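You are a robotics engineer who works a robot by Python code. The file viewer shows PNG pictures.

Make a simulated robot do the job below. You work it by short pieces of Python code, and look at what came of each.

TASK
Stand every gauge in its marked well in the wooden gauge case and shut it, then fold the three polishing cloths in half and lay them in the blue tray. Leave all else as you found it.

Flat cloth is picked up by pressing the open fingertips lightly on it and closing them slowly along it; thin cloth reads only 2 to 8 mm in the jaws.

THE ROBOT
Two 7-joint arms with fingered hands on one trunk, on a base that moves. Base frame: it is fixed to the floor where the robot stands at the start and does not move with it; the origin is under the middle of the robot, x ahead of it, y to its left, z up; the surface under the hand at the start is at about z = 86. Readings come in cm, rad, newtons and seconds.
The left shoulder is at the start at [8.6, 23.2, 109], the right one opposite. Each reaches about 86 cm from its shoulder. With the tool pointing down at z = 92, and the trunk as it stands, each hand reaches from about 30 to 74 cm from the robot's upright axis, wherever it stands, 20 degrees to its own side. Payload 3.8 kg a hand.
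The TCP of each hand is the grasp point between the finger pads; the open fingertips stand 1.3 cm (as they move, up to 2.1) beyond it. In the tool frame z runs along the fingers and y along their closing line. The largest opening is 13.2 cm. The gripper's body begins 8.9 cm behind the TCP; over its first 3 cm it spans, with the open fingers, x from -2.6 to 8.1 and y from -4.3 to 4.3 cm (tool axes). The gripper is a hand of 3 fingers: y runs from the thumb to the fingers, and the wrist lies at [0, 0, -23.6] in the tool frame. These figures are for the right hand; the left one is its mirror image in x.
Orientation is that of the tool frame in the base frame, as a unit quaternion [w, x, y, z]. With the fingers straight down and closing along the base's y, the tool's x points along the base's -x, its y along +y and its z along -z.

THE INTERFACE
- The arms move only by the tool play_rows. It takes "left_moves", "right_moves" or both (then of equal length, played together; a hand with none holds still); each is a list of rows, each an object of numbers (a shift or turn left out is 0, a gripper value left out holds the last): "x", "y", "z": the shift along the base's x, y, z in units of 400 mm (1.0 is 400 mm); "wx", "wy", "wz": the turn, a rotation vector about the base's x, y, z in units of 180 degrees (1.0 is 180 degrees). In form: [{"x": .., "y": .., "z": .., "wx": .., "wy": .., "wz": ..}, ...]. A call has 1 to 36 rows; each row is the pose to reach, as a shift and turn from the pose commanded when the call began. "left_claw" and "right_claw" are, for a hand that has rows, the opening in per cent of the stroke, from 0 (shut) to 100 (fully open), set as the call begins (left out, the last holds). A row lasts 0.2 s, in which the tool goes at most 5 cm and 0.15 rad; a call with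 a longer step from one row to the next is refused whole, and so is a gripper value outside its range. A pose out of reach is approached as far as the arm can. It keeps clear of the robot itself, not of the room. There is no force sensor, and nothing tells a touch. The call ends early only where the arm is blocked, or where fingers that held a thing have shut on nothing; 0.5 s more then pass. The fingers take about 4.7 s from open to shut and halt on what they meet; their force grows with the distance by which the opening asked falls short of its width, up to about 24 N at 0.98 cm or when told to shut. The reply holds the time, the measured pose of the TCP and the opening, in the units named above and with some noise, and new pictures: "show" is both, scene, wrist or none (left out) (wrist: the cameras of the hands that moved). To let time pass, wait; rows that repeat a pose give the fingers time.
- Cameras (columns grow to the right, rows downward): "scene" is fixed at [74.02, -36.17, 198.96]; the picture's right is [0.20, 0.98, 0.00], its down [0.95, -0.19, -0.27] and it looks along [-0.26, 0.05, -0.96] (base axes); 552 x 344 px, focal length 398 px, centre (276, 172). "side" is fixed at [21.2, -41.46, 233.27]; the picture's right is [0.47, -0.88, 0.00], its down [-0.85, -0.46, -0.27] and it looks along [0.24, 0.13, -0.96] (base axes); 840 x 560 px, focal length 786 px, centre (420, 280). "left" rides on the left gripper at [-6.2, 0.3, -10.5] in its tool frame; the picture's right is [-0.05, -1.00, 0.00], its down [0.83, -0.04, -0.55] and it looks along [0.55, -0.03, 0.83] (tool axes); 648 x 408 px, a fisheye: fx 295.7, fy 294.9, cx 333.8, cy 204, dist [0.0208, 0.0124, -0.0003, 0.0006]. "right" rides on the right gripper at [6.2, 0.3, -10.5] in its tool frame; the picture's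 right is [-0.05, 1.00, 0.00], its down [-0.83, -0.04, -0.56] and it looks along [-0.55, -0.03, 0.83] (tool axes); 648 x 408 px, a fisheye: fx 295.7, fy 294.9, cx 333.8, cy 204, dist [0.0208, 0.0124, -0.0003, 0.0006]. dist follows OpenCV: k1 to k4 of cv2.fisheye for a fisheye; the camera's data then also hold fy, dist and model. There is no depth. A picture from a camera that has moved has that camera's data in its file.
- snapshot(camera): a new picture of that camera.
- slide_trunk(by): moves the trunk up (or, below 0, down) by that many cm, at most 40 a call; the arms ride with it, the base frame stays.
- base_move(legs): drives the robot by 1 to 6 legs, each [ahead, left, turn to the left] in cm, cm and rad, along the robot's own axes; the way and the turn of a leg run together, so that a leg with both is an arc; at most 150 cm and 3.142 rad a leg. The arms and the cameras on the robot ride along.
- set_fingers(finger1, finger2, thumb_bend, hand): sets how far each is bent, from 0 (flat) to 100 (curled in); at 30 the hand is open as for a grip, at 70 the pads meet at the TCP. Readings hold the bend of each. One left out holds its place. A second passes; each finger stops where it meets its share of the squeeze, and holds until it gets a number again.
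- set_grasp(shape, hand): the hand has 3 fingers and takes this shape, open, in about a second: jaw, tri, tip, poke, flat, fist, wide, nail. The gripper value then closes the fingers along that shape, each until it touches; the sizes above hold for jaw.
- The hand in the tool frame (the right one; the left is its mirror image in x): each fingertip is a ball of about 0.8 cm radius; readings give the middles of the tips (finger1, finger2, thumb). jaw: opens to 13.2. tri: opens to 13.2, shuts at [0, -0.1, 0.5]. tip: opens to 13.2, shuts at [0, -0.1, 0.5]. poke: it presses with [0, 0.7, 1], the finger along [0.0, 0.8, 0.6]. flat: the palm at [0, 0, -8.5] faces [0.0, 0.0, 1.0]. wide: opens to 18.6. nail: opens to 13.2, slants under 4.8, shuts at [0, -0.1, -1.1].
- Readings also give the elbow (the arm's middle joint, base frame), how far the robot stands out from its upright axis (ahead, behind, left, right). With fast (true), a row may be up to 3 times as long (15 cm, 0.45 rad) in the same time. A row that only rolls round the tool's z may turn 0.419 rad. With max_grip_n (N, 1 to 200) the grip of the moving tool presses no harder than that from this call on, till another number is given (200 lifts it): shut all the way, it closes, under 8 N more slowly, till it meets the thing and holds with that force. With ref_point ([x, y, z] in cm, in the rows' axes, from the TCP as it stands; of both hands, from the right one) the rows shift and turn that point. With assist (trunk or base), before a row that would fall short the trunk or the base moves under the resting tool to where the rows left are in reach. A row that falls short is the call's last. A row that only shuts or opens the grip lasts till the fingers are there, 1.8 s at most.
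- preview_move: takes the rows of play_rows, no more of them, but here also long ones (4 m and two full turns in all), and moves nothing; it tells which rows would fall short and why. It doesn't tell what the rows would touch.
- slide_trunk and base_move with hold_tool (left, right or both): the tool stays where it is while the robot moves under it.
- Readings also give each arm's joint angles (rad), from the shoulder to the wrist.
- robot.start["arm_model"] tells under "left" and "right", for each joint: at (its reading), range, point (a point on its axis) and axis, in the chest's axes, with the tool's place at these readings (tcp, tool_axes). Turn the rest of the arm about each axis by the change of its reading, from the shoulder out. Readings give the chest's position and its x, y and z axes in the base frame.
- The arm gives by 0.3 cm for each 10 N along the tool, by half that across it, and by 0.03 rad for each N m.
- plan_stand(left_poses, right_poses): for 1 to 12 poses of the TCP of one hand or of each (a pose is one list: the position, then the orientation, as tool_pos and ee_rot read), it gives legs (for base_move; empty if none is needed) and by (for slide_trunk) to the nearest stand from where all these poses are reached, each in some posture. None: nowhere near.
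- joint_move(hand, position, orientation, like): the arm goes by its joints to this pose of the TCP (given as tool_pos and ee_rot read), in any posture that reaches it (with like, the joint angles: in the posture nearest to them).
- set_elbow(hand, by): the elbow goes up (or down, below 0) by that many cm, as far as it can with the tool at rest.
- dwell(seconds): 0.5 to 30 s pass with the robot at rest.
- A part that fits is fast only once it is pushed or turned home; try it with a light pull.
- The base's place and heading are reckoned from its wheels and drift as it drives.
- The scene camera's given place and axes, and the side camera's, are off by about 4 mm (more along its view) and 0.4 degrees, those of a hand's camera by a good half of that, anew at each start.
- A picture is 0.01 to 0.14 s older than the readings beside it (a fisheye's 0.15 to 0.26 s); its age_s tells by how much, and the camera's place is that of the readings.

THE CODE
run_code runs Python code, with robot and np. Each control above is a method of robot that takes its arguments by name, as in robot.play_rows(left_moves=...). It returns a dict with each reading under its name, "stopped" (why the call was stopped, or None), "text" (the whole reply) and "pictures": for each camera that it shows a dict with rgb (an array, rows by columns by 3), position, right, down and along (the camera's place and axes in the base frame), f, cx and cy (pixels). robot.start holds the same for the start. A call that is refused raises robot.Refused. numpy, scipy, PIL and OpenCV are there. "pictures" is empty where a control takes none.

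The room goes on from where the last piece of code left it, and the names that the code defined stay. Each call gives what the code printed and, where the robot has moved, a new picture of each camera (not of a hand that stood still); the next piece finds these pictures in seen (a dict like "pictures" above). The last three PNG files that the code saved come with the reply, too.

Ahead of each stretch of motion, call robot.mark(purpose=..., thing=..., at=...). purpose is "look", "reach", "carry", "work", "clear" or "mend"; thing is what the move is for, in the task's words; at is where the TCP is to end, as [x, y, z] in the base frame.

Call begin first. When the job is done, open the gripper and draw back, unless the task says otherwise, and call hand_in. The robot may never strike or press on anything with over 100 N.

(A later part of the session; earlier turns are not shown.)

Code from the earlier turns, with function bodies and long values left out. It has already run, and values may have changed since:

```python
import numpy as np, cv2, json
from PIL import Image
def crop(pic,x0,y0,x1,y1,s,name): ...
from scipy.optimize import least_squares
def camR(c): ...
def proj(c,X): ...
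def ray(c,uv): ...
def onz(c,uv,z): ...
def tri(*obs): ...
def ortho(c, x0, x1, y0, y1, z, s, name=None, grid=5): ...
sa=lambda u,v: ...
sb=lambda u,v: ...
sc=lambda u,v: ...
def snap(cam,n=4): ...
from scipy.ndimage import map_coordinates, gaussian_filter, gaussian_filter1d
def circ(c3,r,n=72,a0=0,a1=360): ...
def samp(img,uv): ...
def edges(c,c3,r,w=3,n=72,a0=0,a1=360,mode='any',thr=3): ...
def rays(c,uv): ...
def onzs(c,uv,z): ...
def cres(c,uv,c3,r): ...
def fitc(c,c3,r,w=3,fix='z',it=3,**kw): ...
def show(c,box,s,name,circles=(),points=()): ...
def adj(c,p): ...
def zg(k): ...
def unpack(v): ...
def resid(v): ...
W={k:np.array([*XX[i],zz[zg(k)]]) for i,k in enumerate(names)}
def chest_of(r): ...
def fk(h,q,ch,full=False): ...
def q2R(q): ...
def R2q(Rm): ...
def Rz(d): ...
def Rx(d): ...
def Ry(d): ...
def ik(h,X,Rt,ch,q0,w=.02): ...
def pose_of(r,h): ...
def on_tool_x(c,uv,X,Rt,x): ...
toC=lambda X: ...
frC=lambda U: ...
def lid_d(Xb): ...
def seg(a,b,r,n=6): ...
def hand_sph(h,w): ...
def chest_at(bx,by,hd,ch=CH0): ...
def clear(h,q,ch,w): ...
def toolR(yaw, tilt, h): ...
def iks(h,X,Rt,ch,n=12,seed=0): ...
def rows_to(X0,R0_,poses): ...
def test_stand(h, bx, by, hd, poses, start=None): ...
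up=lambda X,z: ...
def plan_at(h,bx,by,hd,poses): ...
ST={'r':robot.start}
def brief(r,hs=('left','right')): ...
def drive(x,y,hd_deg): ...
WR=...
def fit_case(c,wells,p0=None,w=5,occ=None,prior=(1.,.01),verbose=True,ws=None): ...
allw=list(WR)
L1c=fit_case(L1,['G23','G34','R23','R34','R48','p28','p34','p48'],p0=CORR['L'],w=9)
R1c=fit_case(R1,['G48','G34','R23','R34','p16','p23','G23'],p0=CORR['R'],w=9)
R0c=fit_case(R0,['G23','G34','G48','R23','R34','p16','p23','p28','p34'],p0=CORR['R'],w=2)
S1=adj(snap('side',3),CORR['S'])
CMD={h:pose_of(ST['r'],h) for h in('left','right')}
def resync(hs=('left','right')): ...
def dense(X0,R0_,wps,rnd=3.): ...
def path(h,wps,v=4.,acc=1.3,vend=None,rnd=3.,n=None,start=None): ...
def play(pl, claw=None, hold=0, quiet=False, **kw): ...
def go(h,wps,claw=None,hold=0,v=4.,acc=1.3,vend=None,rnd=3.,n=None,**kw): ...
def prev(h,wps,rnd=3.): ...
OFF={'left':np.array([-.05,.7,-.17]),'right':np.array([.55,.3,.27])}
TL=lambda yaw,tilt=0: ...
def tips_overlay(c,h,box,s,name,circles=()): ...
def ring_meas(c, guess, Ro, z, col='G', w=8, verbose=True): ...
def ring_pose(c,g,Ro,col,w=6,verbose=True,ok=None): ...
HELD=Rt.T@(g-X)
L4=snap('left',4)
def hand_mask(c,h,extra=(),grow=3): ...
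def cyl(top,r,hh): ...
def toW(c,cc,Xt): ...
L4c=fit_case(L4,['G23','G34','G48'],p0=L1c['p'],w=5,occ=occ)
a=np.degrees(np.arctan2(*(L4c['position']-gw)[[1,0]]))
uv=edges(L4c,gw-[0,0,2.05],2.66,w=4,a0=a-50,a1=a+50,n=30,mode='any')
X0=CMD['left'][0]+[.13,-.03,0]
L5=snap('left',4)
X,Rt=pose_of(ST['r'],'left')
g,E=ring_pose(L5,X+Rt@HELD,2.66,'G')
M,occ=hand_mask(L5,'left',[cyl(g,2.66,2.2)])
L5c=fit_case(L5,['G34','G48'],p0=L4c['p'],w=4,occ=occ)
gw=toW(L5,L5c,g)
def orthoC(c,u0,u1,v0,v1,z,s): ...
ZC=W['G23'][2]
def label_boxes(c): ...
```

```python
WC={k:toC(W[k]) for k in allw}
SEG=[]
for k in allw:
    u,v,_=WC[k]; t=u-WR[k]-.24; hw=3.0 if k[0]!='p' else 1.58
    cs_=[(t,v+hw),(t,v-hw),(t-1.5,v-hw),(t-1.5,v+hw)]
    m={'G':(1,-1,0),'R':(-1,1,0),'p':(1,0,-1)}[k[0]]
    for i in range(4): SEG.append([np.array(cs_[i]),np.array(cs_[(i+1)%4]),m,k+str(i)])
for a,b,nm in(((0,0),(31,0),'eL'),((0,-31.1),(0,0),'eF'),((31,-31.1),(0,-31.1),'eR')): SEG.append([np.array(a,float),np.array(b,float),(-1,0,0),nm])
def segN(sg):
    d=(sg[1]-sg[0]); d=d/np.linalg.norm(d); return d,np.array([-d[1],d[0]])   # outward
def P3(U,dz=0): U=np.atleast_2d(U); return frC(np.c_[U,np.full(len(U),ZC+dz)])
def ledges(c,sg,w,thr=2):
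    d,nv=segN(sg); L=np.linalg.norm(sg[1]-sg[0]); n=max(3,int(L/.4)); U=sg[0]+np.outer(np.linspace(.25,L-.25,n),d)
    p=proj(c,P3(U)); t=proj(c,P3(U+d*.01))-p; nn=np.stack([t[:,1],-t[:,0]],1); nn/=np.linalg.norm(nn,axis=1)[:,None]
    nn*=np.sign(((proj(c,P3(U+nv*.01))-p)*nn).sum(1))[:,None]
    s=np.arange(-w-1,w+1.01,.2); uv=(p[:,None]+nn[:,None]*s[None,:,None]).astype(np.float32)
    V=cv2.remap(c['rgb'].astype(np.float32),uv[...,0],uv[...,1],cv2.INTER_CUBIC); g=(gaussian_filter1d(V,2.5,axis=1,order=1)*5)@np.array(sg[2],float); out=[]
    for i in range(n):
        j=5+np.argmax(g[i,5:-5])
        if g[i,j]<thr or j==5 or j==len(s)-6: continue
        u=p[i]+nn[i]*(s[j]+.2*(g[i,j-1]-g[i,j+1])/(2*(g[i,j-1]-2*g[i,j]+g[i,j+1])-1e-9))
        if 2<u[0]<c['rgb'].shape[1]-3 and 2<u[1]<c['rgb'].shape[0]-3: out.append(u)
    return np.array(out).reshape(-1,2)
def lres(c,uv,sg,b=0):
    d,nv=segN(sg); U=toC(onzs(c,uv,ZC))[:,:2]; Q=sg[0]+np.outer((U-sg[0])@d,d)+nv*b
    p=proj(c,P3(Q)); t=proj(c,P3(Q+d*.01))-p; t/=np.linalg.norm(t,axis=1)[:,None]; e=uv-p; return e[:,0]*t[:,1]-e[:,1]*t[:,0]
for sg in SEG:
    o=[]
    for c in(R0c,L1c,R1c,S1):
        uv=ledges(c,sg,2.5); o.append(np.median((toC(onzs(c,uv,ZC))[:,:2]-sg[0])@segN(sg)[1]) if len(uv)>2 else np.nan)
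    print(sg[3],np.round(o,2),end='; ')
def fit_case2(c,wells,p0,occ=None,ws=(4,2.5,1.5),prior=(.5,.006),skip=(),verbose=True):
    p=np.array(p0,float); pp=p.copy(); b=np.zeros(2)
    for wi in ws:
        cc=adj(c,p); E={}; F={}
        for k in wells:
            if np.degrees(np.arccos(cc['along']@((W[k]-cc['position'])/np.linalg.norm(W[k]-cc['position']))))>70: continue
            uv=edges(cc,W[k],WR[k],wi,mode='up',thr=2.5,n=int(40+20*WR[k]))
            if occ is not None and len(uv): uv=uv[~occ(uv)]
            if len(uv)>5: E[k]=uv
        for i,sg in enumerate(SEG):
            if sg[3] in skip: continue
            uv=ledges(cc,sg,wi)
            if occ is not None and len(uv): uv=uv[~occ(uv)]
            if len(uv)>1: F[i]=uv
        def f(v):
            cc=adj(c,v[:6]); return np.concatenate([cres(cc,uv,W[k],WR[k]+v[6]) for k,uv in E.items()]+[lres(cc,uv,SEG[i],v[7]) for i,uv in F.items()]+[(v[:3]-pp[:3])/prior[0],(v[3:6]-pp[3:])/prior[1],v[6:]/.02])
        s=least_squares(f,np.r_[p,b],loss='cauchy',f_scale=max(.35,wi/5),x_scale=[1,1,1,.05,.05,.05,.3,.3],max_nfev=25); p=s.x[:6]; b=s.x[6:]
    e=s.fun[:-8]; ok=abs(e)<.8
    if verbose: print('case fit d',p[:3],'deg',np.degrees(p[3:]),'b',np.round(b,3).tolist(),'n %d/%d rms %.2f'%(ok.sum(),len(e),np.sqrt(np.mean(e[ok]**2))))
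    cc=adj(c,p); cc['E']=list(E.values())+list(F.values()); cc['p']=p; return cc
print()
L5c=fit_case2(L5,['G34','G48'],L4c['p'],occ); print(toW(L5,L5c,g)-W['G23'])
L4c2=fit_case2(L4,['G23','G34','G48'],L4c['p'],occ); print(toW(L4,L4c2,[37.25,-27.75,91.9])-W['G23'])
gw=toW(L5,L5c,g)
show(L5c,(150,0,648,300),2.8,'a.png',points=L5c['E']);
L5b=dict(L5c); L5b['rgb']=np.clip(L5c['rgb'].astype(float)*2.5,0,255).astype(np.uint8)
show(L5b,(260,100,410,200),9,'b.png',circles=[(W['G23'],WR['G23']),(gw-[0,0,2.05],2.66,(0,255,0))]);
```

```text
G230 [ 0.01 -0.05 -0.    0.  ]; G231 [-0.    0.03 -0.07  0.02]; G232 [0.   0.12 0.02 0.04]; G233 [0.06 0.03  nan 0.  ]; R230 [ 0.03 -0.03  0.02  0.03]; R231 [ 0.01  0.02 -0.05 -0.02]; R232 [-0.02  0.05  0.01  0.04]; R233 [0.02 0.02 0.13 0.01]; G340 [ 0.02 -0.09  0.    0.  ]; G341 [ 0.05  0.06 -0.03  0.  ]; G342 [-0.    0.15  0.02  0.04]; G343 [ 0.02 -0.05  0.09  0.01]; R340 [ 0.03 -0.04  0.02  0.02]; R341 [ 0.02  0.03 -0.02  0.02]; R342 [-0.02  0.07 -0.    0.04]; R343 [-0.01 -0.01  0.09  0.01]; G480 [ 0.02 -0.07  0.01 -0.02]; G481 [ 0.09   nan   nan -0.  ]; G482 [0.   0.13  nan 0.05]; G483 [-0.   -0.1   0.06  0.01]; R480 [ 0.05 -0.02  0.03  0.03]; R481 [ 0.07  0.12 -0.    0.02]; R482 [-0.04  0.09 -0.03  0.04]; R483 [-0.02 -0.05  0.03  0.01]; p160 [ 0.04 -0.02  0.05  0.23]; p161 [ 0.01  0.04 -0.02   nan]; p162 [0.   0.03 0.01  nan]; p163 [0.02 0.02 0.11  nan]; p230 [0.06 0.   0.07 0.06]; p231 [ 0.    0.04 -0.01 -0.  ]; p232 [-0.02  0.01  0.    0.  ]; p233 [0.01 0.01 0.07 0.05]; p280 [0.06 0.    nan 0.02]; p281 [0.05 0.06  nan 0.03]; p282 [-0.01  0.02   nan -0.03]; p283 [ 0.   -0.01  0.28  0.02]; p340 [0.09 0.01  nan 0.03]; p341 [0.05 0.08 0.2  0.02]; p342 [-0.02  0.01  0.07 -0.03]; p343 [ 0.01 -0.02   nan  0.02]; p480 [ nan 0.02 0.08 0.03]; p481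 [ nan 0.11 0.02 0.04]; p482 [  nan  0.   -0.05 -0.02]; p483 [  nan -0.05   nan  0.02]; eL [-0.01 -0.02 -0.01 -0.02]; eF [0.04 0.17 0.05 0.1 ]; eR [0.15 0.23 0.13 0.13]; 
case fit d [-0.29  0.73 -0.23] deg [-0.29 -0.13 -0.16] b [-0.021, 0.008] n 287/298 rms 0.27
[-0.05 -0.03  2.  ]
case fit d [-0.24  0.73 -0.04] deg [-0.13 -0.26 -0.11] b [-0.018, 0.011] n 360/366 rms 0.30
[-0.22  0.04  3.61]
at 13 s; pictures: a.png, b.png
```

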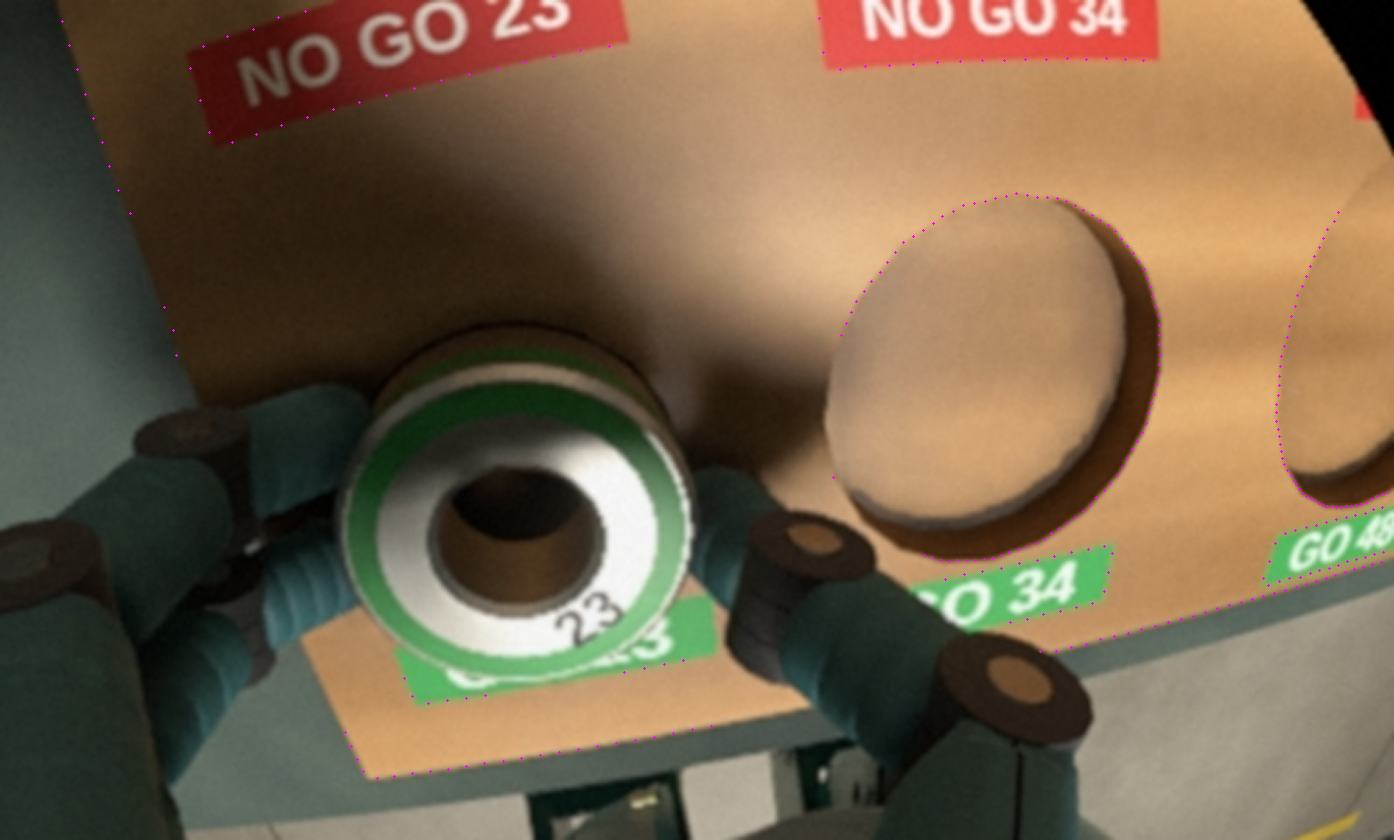

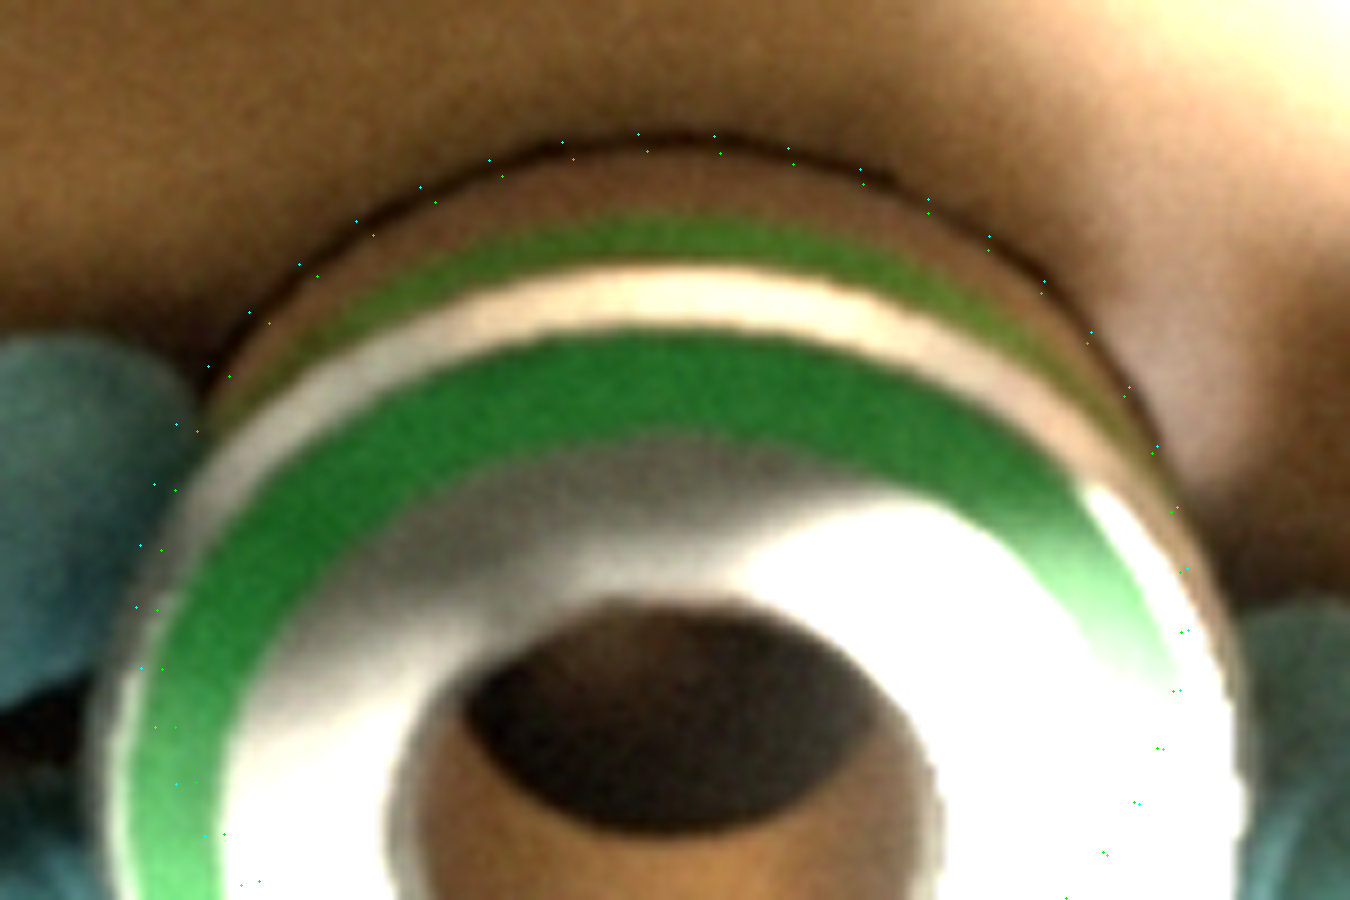

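```python
SEG[-1][0][1]=SEG[-1][1][1]=-31.22; SEG[-2][0]=np.array([-.04,-31.22]); SEG[-2][1]=np.array([-.04,0])
robot.mark(purpose='clear',thing='GO 23 ring gauge',at=[37.5,-27.8,90.2])
go('left',[(CMD['left'][0]+[0,0,.6],None)],claw=6.3,n=2,hold=3)
L6=snap('left',4); X,Rt=pose_of(ST['r'],'left')
M,occ=hand_mask(L6,'left',[cyl(g,2.8,3.2)])
L6c=fit_case2(L6,['G34','G48'],L5c['p'],occ)
for dz in (1.05,2.0): g2,E=ring_pose(L6c,W['G23']+[0,0,dz],2.66,'G',w=4); print(g2-W['G23'])
show(L6c,(220,60,460,260),5,'a.png');
```

```text
t=14.6 stop=None base=[3.79, -31.81, -0.095] chest=[7.92, -32.12, 107.27]
 left pos [37.52, -27.78, 90.18] w 6.40 q [2.32, 1.02, -1.52, 2.34, -1.29, 1.32, -0.06] elb [43.09, 0.89, 120.27]
  err [0.05 0.02 0.03] [-0.02 -0.11 -0.17] tips [[-1.25, 4.11, 0.51], [1.21, 3.9, 0.52], [0.0, -4.09, 0.46]]
case fit d [-0.26  0.67 -0.22] deg [-0.09 -0.04 -0.2 ] b [-0.016, 0.008] n 299/304 rms 0.28
ring [ 37.16 -27.13  89.19] dr -0.014 n 164/179 rms 0.32
[-0.13 -0.06  0.97]
ring [ 37.38 -27.17  90.16] dr 0.013 n 28/57 rms 0.29
[ 0.09 -0.09  1.95]
at 15 s; pictures: scene, left, side, a.png
```

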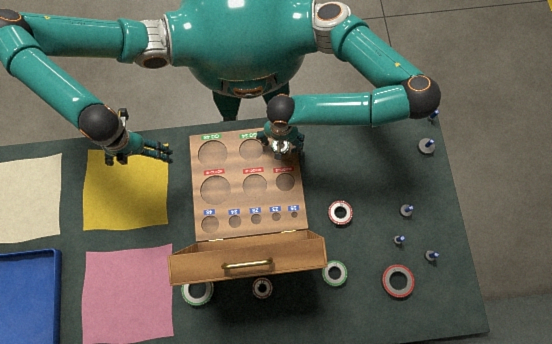

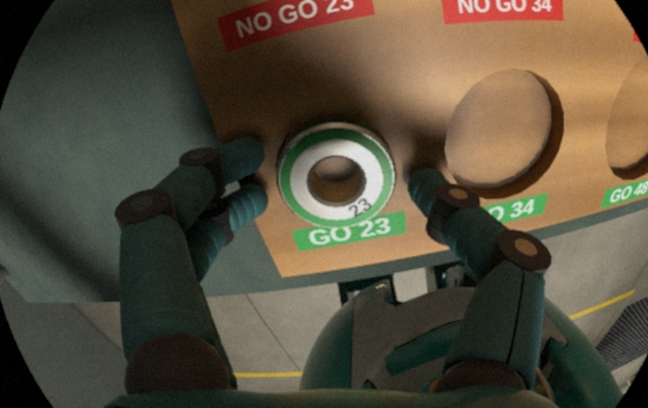

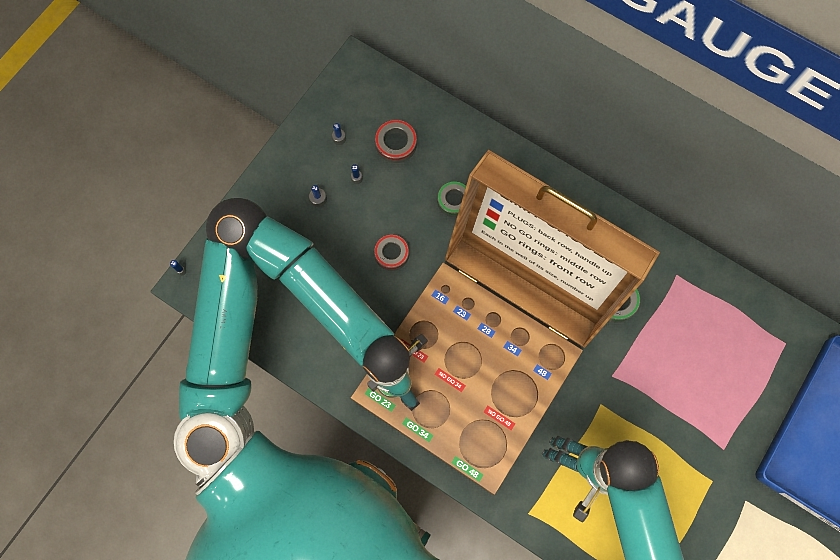

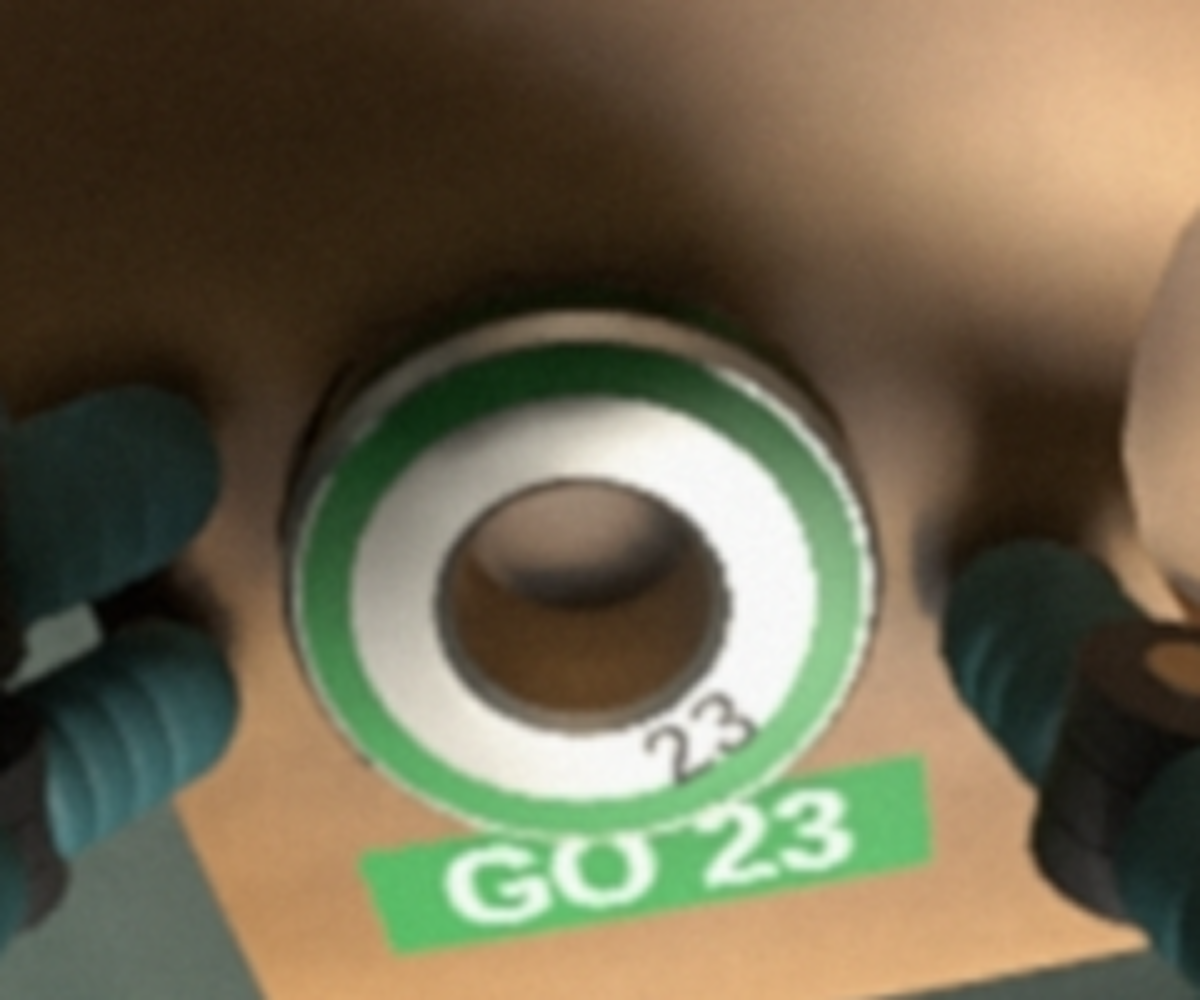

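```python
OFF['left']=np.array([-.22,.6,-.15])
T=W['rR34']-OFF['left']+[0,.15,0]
robot.mark(purpose='reach',thing='NO GO 34 ring gauge',at=[float(T[0]),float(T[1]),87.8])
wp=[(up(CMD['left'][0],95.5),None),(up(T,95.5),TL(-25)),(up(T,92),None)]
print(prev('left',wp))
go('left',wp,claw=9.2,rnd=3)
L2=snap('left',4); X,Rt=pose_of(ST['r'],'left')
g,E=ring_pose(L2,T,3.42,'R',w=7); print('in tool',Rt.T@(g-X))
show(L2,(200,40,480,260),4.5,'a.png',points=E,circles=[(g-[0,0,.2],3.42)]);
```

```text
every row is in reach
t=17.4 stop=None base=[3.79, -31.81, -0.095] chest=[7.98, -32.1, 107.16]
 left pos [60.08, -14.84, 91.97] w 9.12 q [2.17, 1.24, -1.55, 1.66, -1.29, 1.5, -1.04] elb [40.7, 8.0, 116.9]
  err [ 0.09  0.06 -0.03] [-0.22  0.05  0.04] tips [[-1.16, 5.41, 0.52], [1.27, 5.41, 0.59], [0.03, -5.51, 0.45]]
ring [ 59.73 -14.88  87.71] dr -0.011 n 179/180 rms 0.25
in tool [ 0.31 -0.17  4.26]
at 17 s; pictures: scene, left, side, a.png
```

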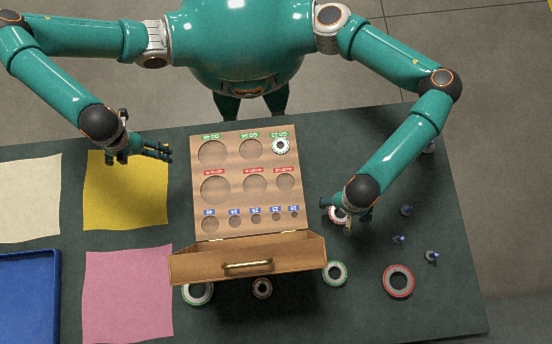

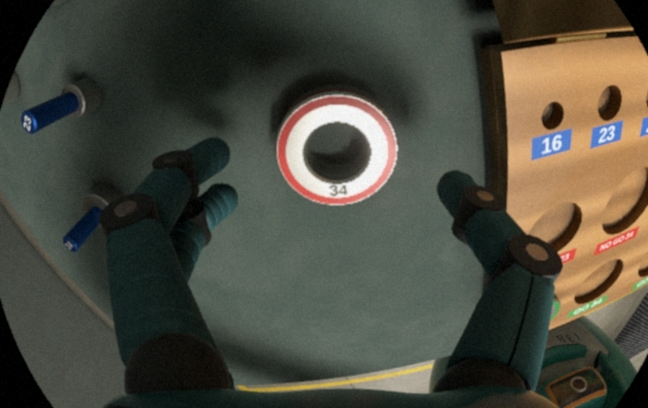

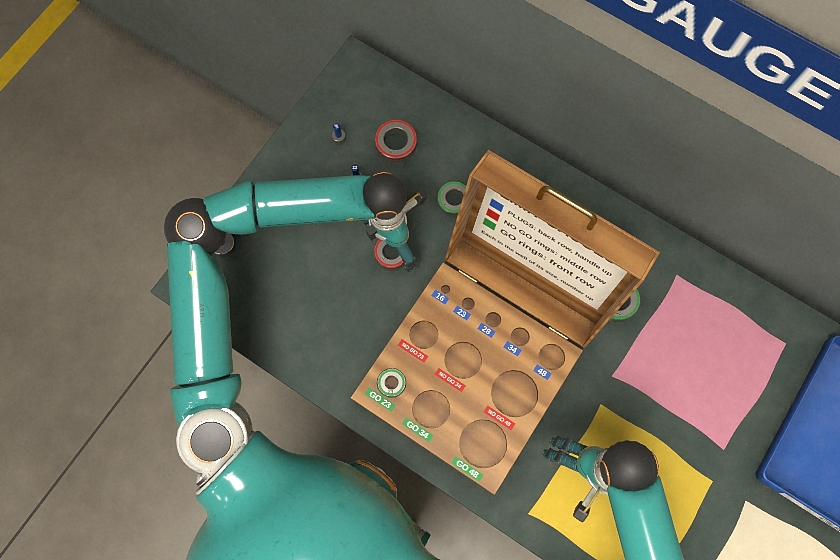

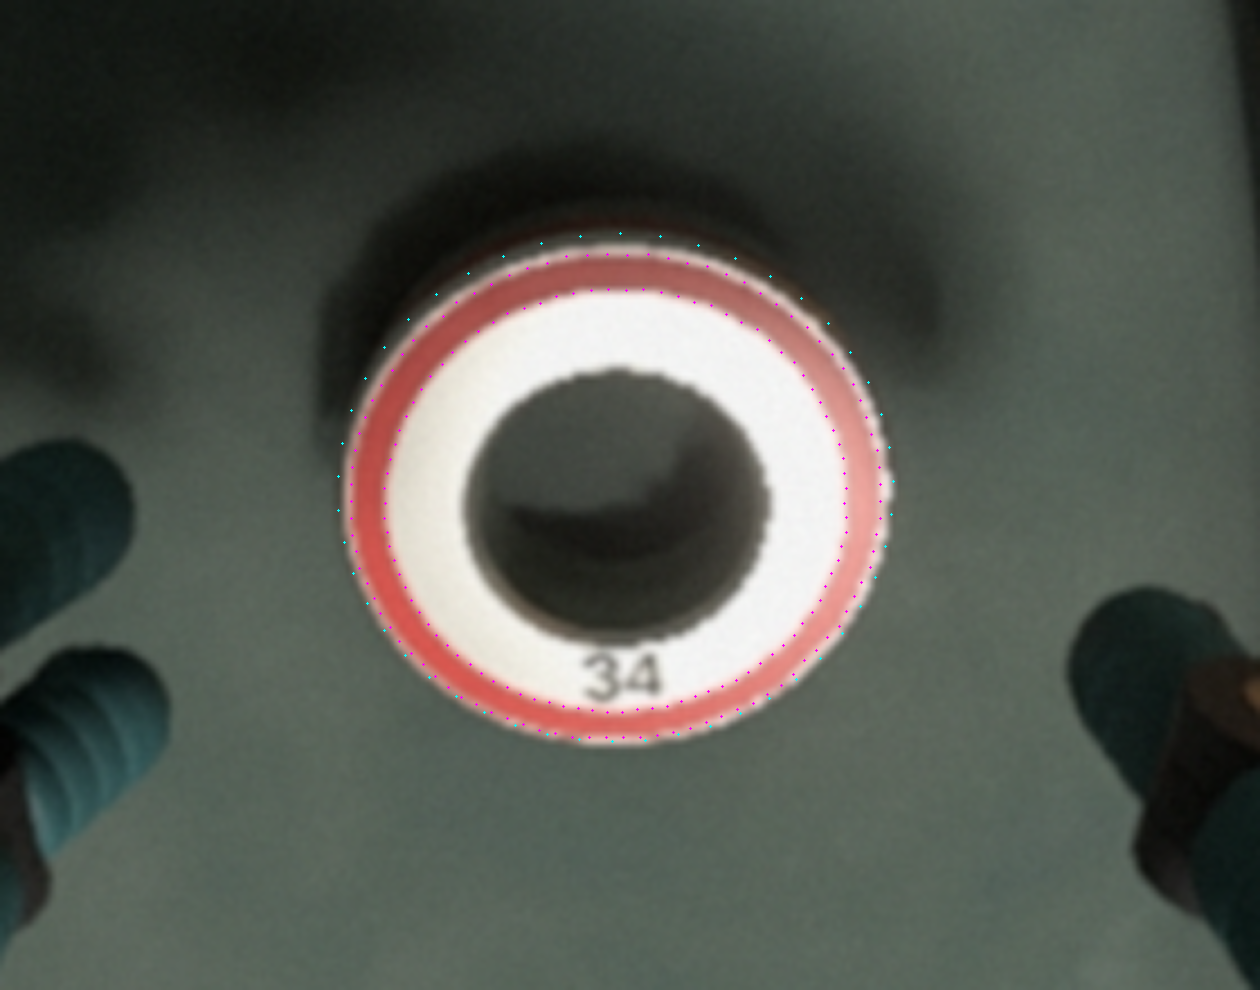

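```python
def grip(h,width=0,**kw):
    return go(h,[(CMD[h][0],None)],claw=width,n=1,**kw)
def grasp_ring(h,g,Ro,col,dz=0.0,cen=(.05,0)):
    Xm,Rt=pose_of(ST['r'],h); tgt=g-Rt@np.array([cen[0],cen[1],0])+[0,0,dz]+(CMD[h][0]-Xm)*[.5,.5,0]
    go(h,[(tgt+[0,0,2],None),(tgt,None)],claw=2*Ro+1.3,v=2.,rnd=1.,quiet=True)
    grip(h,0,hold=1)
    c=snap(h,3); X,Rt=pose_of(ST['r'],h); g2,E=ring_pose(c,g,Ro,col); held=Rt.T@(g2-X); print('in tool',held); return held,c
FILLED={'G23'}
def filled_masks(c,p):
    # seated gauges, in the frame in which the camera is told
    out=[]
    for k in FILLED:
        t=W[k]-p[:3]
        out+= [cyl(t+[0,0,1.2],WR[k]+.1,1.2)] + ([cyl(t+[0,0,4.8],1.0,4)] if k[0]=='p' else [])
    return out
def ring_offset(h,well,Ro,col,held,p0,hh=2.2,img='a.png',own=True):
    c=snap(h,4); X,Rt=pose_of(ST['r'],h); g,E=ring_pose(c,X+Rt@held,Ro,col); print('in tool',Rt.T@(g-X))
    M,occ=hand_mask(c,h,[cyl(g,Ro,hh)]+filled_masks(c,p0))
    cc=fit_case2(c,[k for k in allw if k not in FILLED and (own or k!=well)],p0,occ,ws=(7,4,2,1.5)); d=toW(c,cc,g)-W[well]; print('ring top - well',d,'TCP above case %.2f'%(toW(c,cc,X)[2]-ZC))
    gw=toW(c,cc,g)
    if img: show(cc,(120,0,560,320),3,img,points=cc['E']+E,circles=[(gw-[0,0,2.05],Ro,(0,255,0))])
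    return d,cc,toW(c,cc,X)[2]-ZC
HELD,c=grasp_ring('left',g,3.42,'R')
Tw=W['R34']-OFF['left']
robot.mark(purpose='carry',thing='NO GO 34 ring gauge',at=[float(Tw[0]),float(Tw[1]),90.2])
if 5.5<ST['r']['left_grip_width']<7:
    go('left',[(up(CMD['left'][0],95),None),(up(Tw,95),TL(-25)),(up(Tw,91.7),None)],rnd=3)
    PL=L6c['p']
    d,cc,hT=ring_offset('left','R34',3.42,'R',HELD,PL)
```

```text
t=20.2 stop=None base=[3.79, -31.81, -0.095] chest=[7.98, -32.11, 107.16]
 left pos [59.72, -14.91, 87.71] w 5.95 q [2.1, 1.24, -1.56, 1.7, -1.35, 1.42, -1.02] elb [41.11, 8.3, 115.2]
  err [-0.01  0.02 -0.  ] [-0.14 -0.09  0.04] tips [[-1.18, 3.78, 0.46], [1.18, 3.87, 0.5], [0.03, -3.88, 0.44]]
ring [ 59.69 -14.91  87.92] dr -0.022 n 176/180 rms 0.32
in tool [ 0.03 -0.01 -0.21]
t=23.1 stop=None base=[3.79, -31.81, -0.095] chest=[7.98, -32.1, 107.21]
 left pos [47.66, -37.36, 91.65] w 5.95 q [2.31, 0.74, -1.51, 1.78, -1.26, 1.42, -0.41] elb [45.4, -7.72, 118.71]
  err [ 0.06 -0.03 -0.05] [-0.14 -0.09  0.04] tips [[-1.18, 3.78, 0.46], [1.18, 3.87, 0.5], [0.03, -3.88, 0.44]]
ring [ 47.59 -37.37  91.82] dr -0.016 n 177/180 rms 0.30
in tool [ 0.06 -0.03 -0.17]
case fit d [-0.08  0.54 -0.18] deg [-0.28  0.04 -0.21] b [-0.012, 0.008] n 589/611 rms 0.34
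ring top - well [ 0.14 -0.12  3.41] TCP above case 3.24
at 23 s; pictures: scene, left, side, a.png
```

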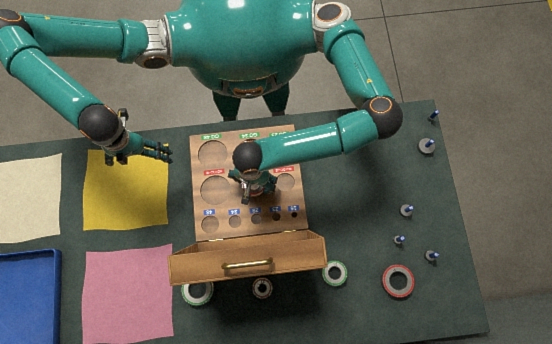

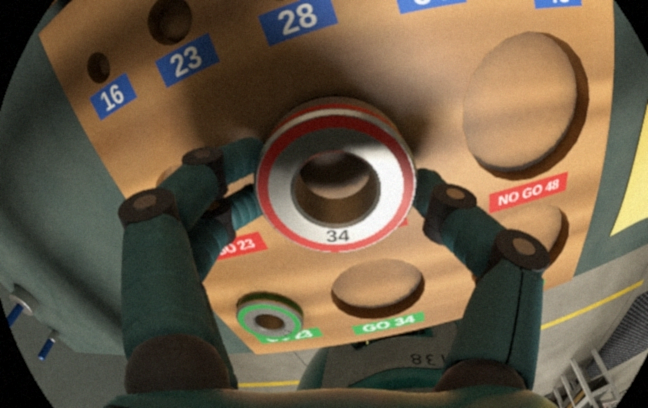

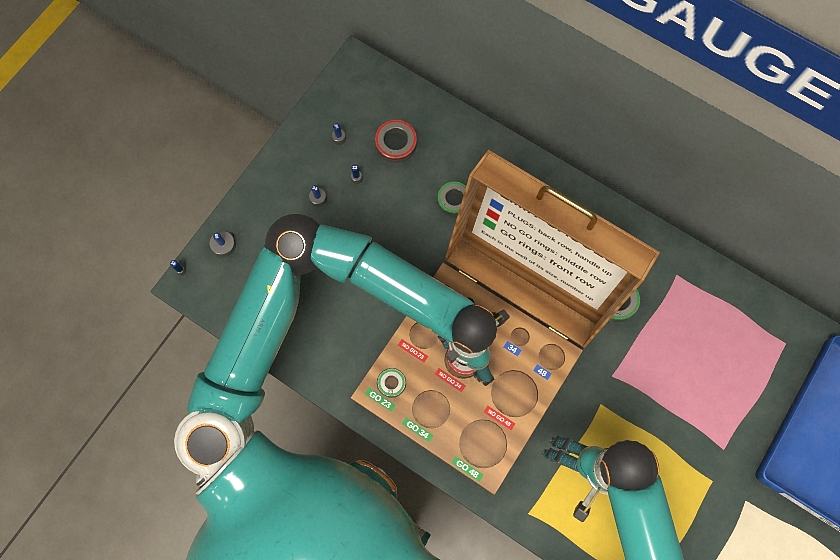

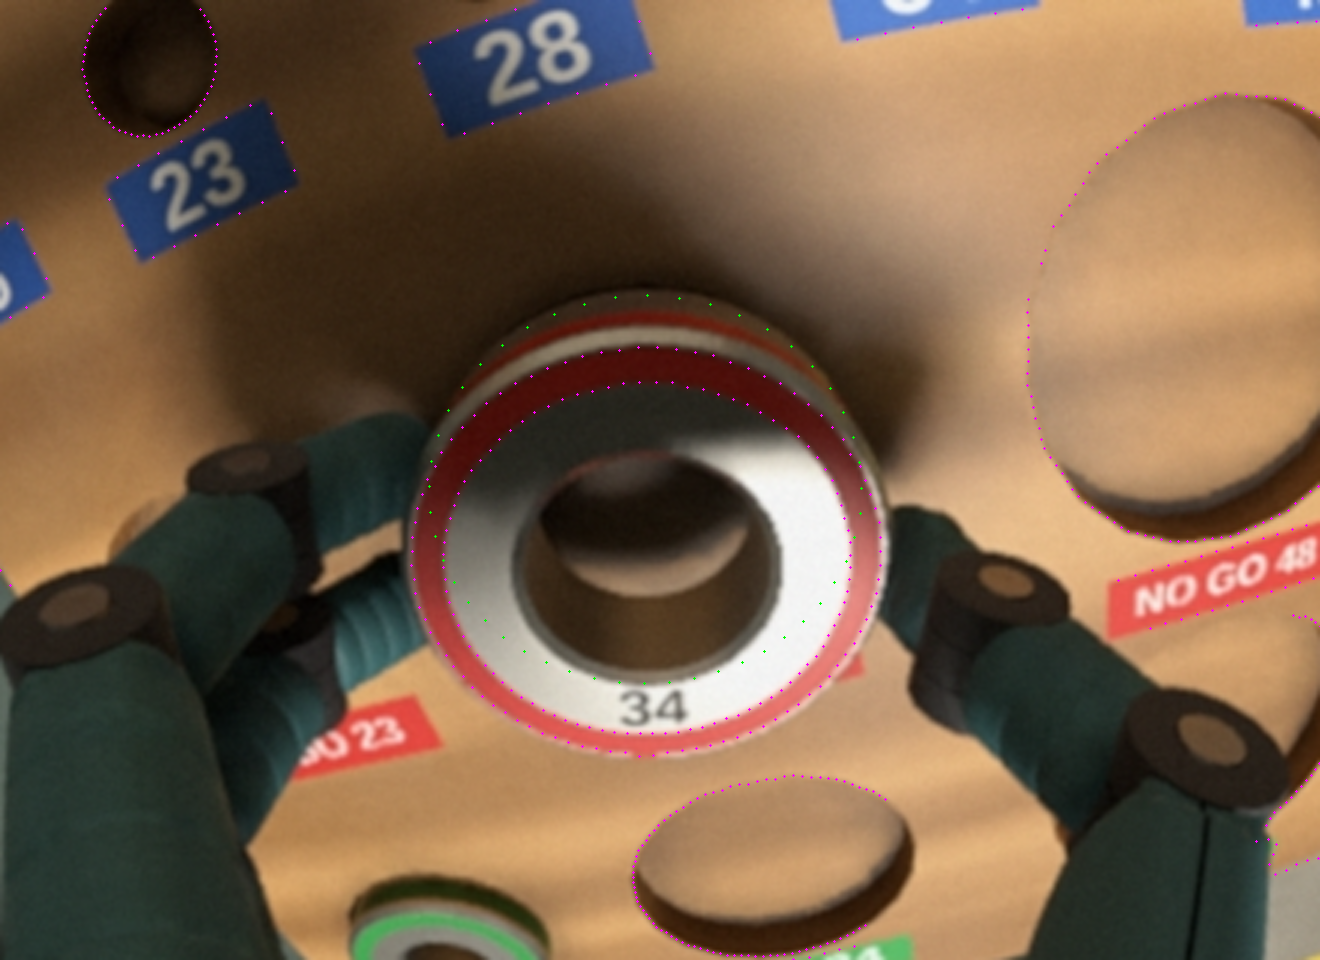

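```python
def lower(h,dxy,dz,first=.55):
    X0=CMD[h][0]+[dxy[0],dxy[1],0]
    return go(h,[(X0-[0,0,dz*first],None),(X0-[0,0,dz],None)],v=.6,acc=.4,rnd=.25)
PL=cc['p']
lower('left',(-.21,.13),1.45)
d,cc,hT=ring_offset('left','R34',3.42,'R',HELD,PL,own=False)
b=dict(cc); b['rgb']=np.clip(cc['rgb'].astype(float)*2.5,0,255).astype(np.uint8)
show(b,(240,75,430,200),7,'b.png',circles=[(W['R34'],WR['R34'])]);
```

```text
t=24.2 stop=None base=[3.79, -31.81, -0.095] chest=[7.99, -32.09, 107.21]
 left pos [47.4, -37.16, 90.2] w 5.95 q [2.28, 0.74, -1.52, 1.8, -1.29, 1.4, -0.4] elb [45.62, -7.6, 118.0]
  err [ 0.01  0.04 -0.05] [-0.05 -0.22 -0.07] tips [[-1.18, 3.78, 0.46], [1.18, 3.87, 0.5], [0.03, -3.88, 0.44]]
ring [ 47.35 -37.18  90.38] dr -0.016 n 168/180 rms 0.32
in tool [ 0.03 -0.04 -0.18]
case fit d [-0.01  0.56 -0.02] deg [-0.27  0.01 -0.17] b [-0.017, 0.006] n 568/587 rms 0.35
ring top - well [-0.03  0.07  2.14] TCP above case 1.95
at 24 s; pictures: scene, left, side, a.png, b.png
```

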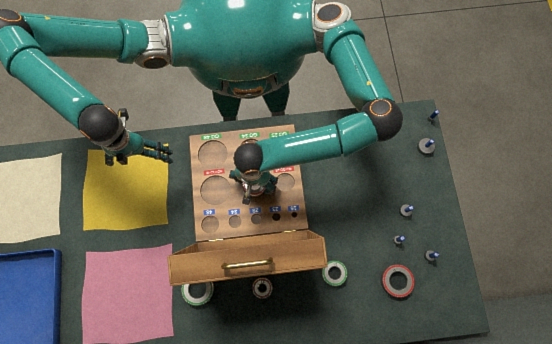

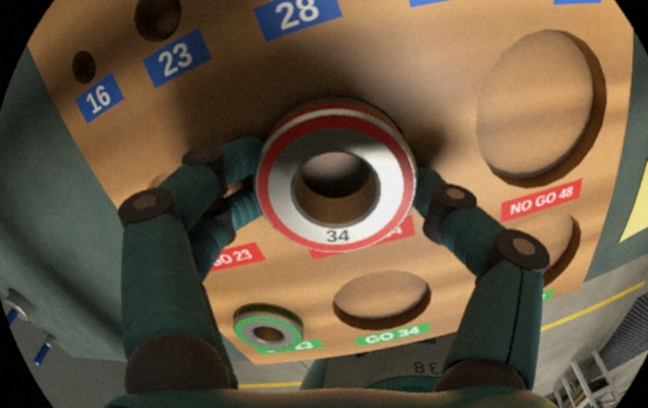

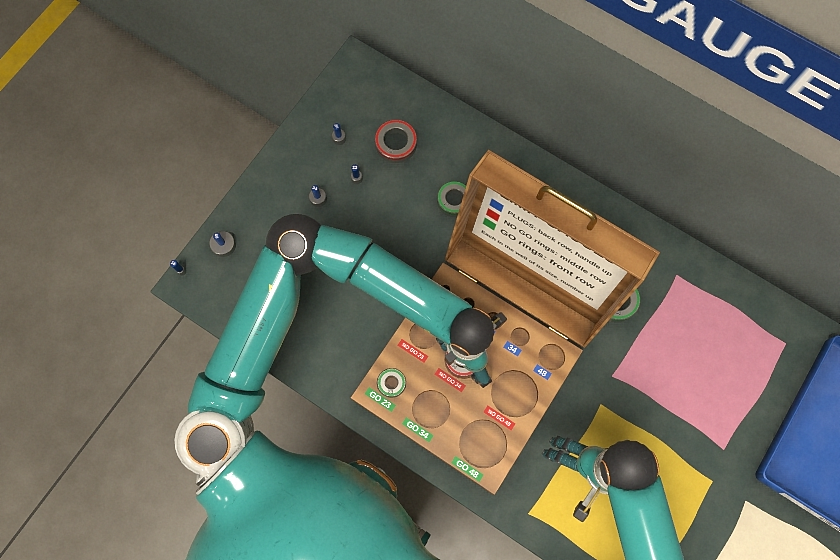

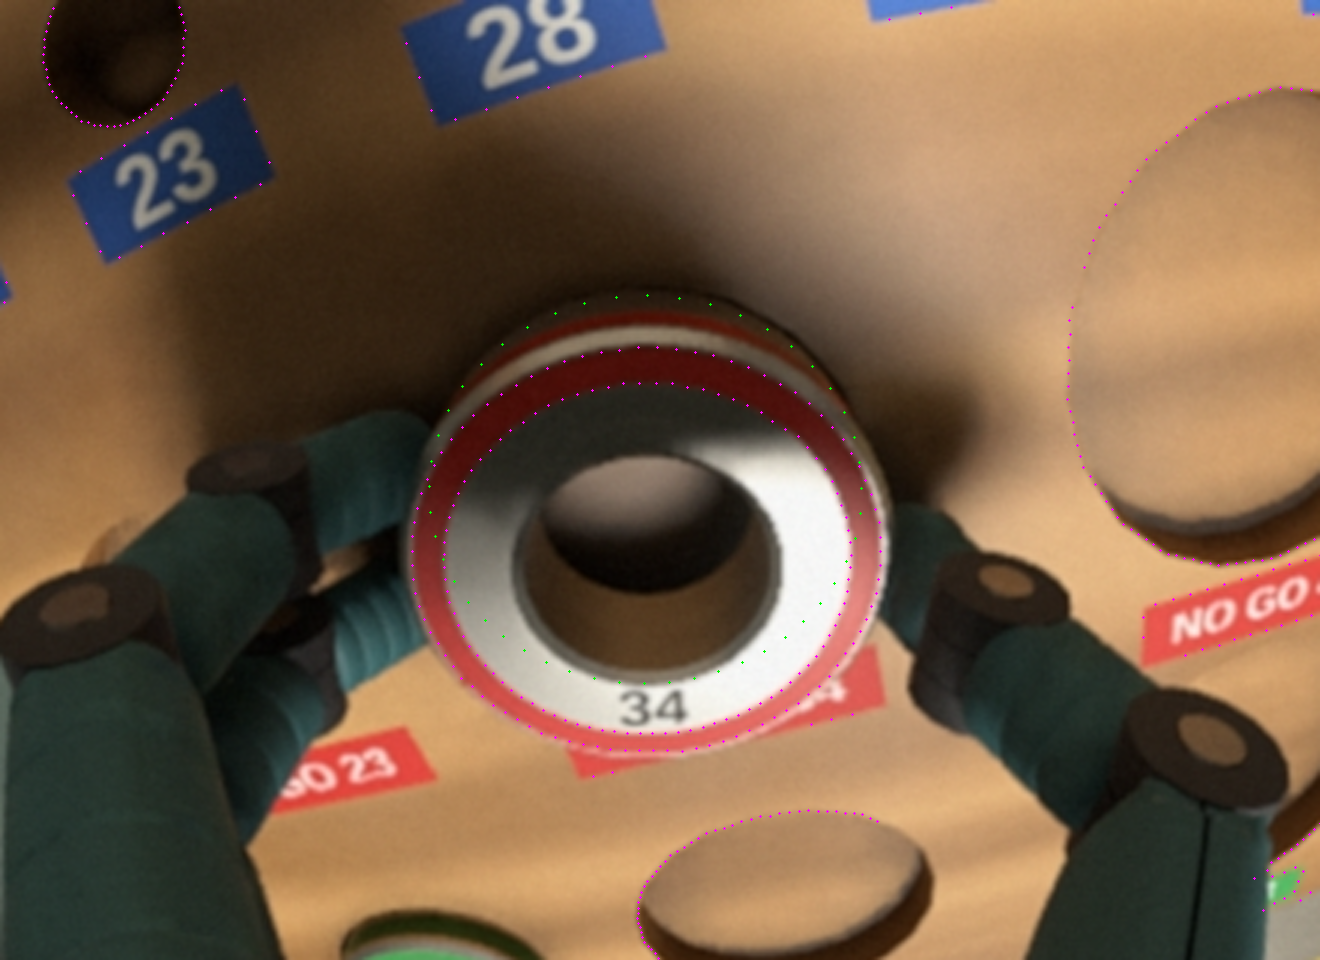

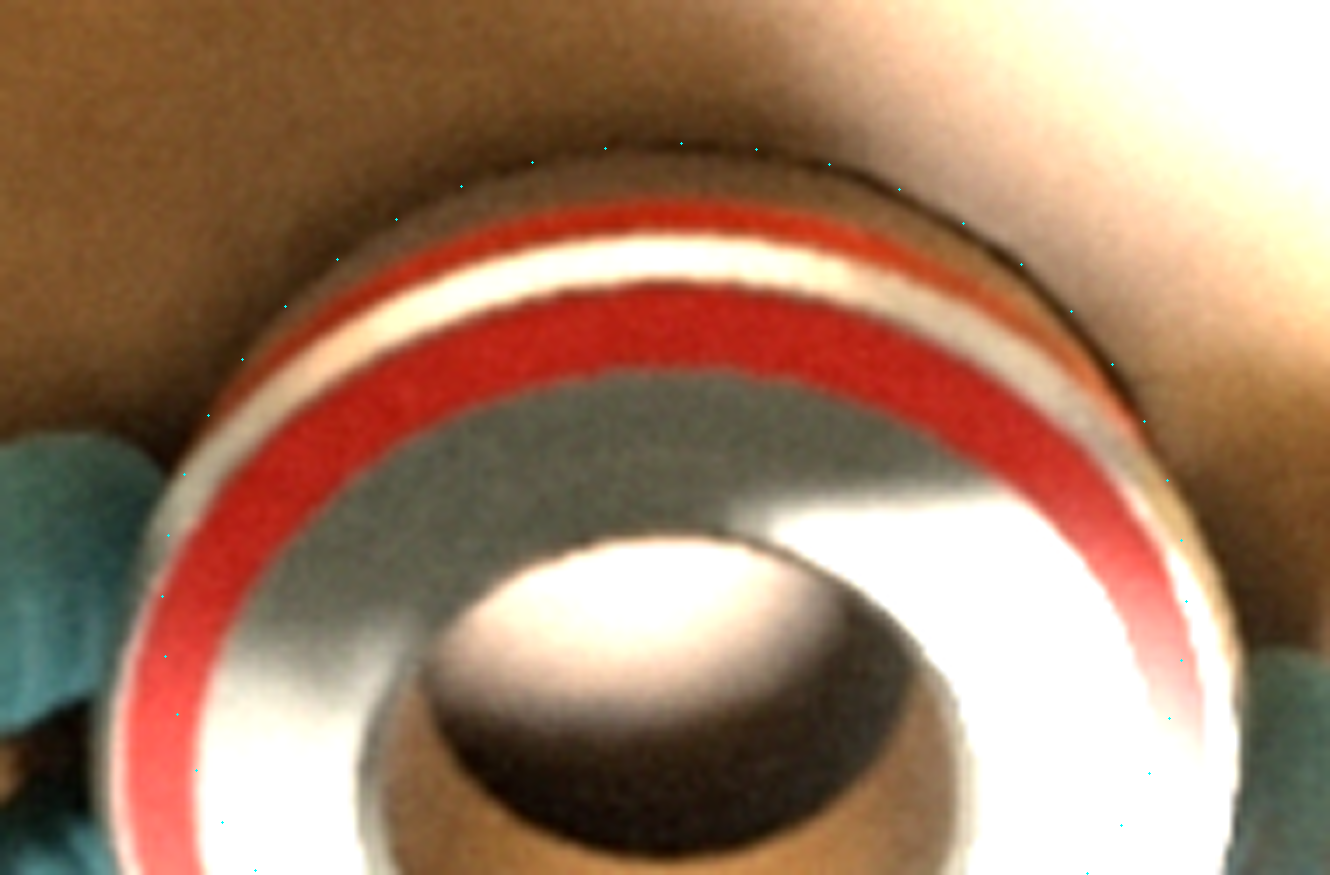

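```python
PL=cc['p']
go('left',[(CMD['left'][0]+[-.04,-.06,-.22],None)],n=2)
def release_ring(h,well,Ro,col,p0,opening=None):
    robot.mark(purpose='clear',thing=well+' ring gauge',at=[float(a) for a in CMD[h][0]])
    go(h,[(CMD[h][0],None)],claw=opening or 2*Ro+.8,n=1,hold=1,quiet=True)
    FILLED.add(well); c=snap(h,3)
    M,occ=hand_mask(c,h,filled_masks(c,p0)); cc=fit_case2(c,[k for k in allw if k not in FILLED],p0,occ)
    g2,E=ring_pose(cc,W[well]+[0,0,1.05],Ro,col,w=4); print('seated?',g2-W[well],ST['r'][h+'_grip_width'])
    return g2-W[well]
release_ring('left','R34',3.42,'R',PL)
```

```text
t=24.8 stop=None base=[3.79, -31.81, -0.095] chest=[7.97, -32.08, 107.22]
 left pos [47.39, -37.26, 90.15] w 5.95 q [2.28, 0.74, -1.52, 1.8, -1.29, 1.4, -0.39] elb [45.72, -7.71, 118.02]
  err [ 0.04 -0.    0.12] [-0.05 -0.22  0.04] tips [[-1.18, 3.78, 0.46], [1.18, 3.87, 0.5], [0.03, -3.88, 0.44]]
case fit d [-0.07  0.56 -0.21] deg [-0.33  0.08 -0.18] b [-0.015, 0.013] n 582/604 rms 0.35
ring [ 47.23 -36.77  89.32] dr -0.013 n 173/180 rms 0.31
seated? [-0.15 -0.05  1.1 ] 8.03
at 26 s; pictures: scene, left, side
```

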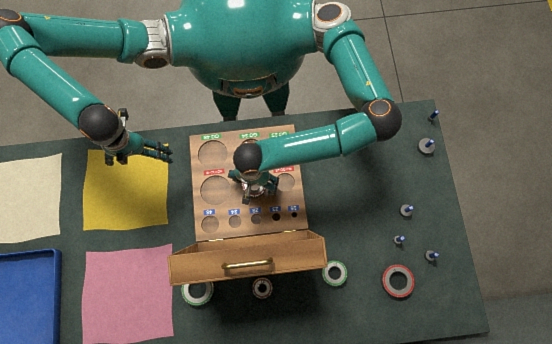

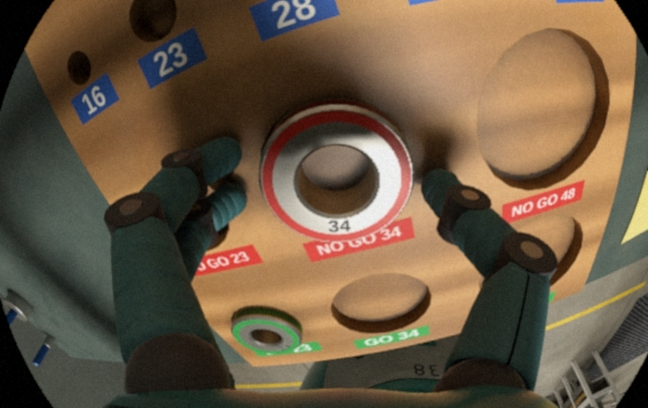

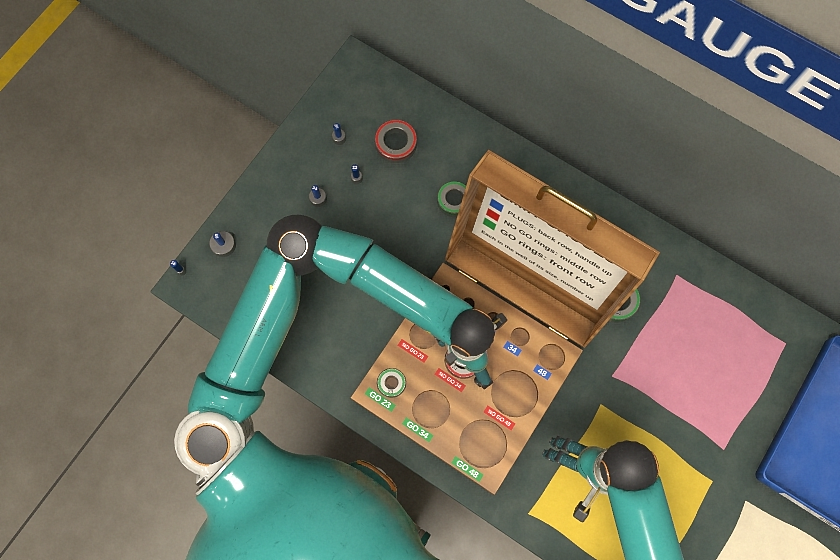

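```python
OFF['left']=np.array([-.2,.5,-.17])
T=W['p48top']-np.array([-.35,.15,-.17])
robot.mark(purpose='reach',thing='48 plug gauge',at=[float(T[0]),float(T[1]),91.0])
wp=[(up(T,98),TL(-20)),(up(T,94.5),None)]
print(prev('left',[(up(CMD['left'][0],97),None)]+wp))
p=path('left',[(up(CMD['left'][0],97),None)]+wp,rnd=4)
play({'left':p[:3]},quiet=True) if False else None
# the fingers start to narrow as the hand rises; the ring top is only 1 cm high
r=play({'left':p},claw=8.0) if False else None
print([np.round(q[0][2],1) for q in p[:6]])
```

```text
every row is in reach
[np.float64(91.1), np.float64(93.4), np.float64(96.3), np.float64(97.1), np.float64(97.1), np.float64(97.2)]
at 26 s; pictures: scene, side
```

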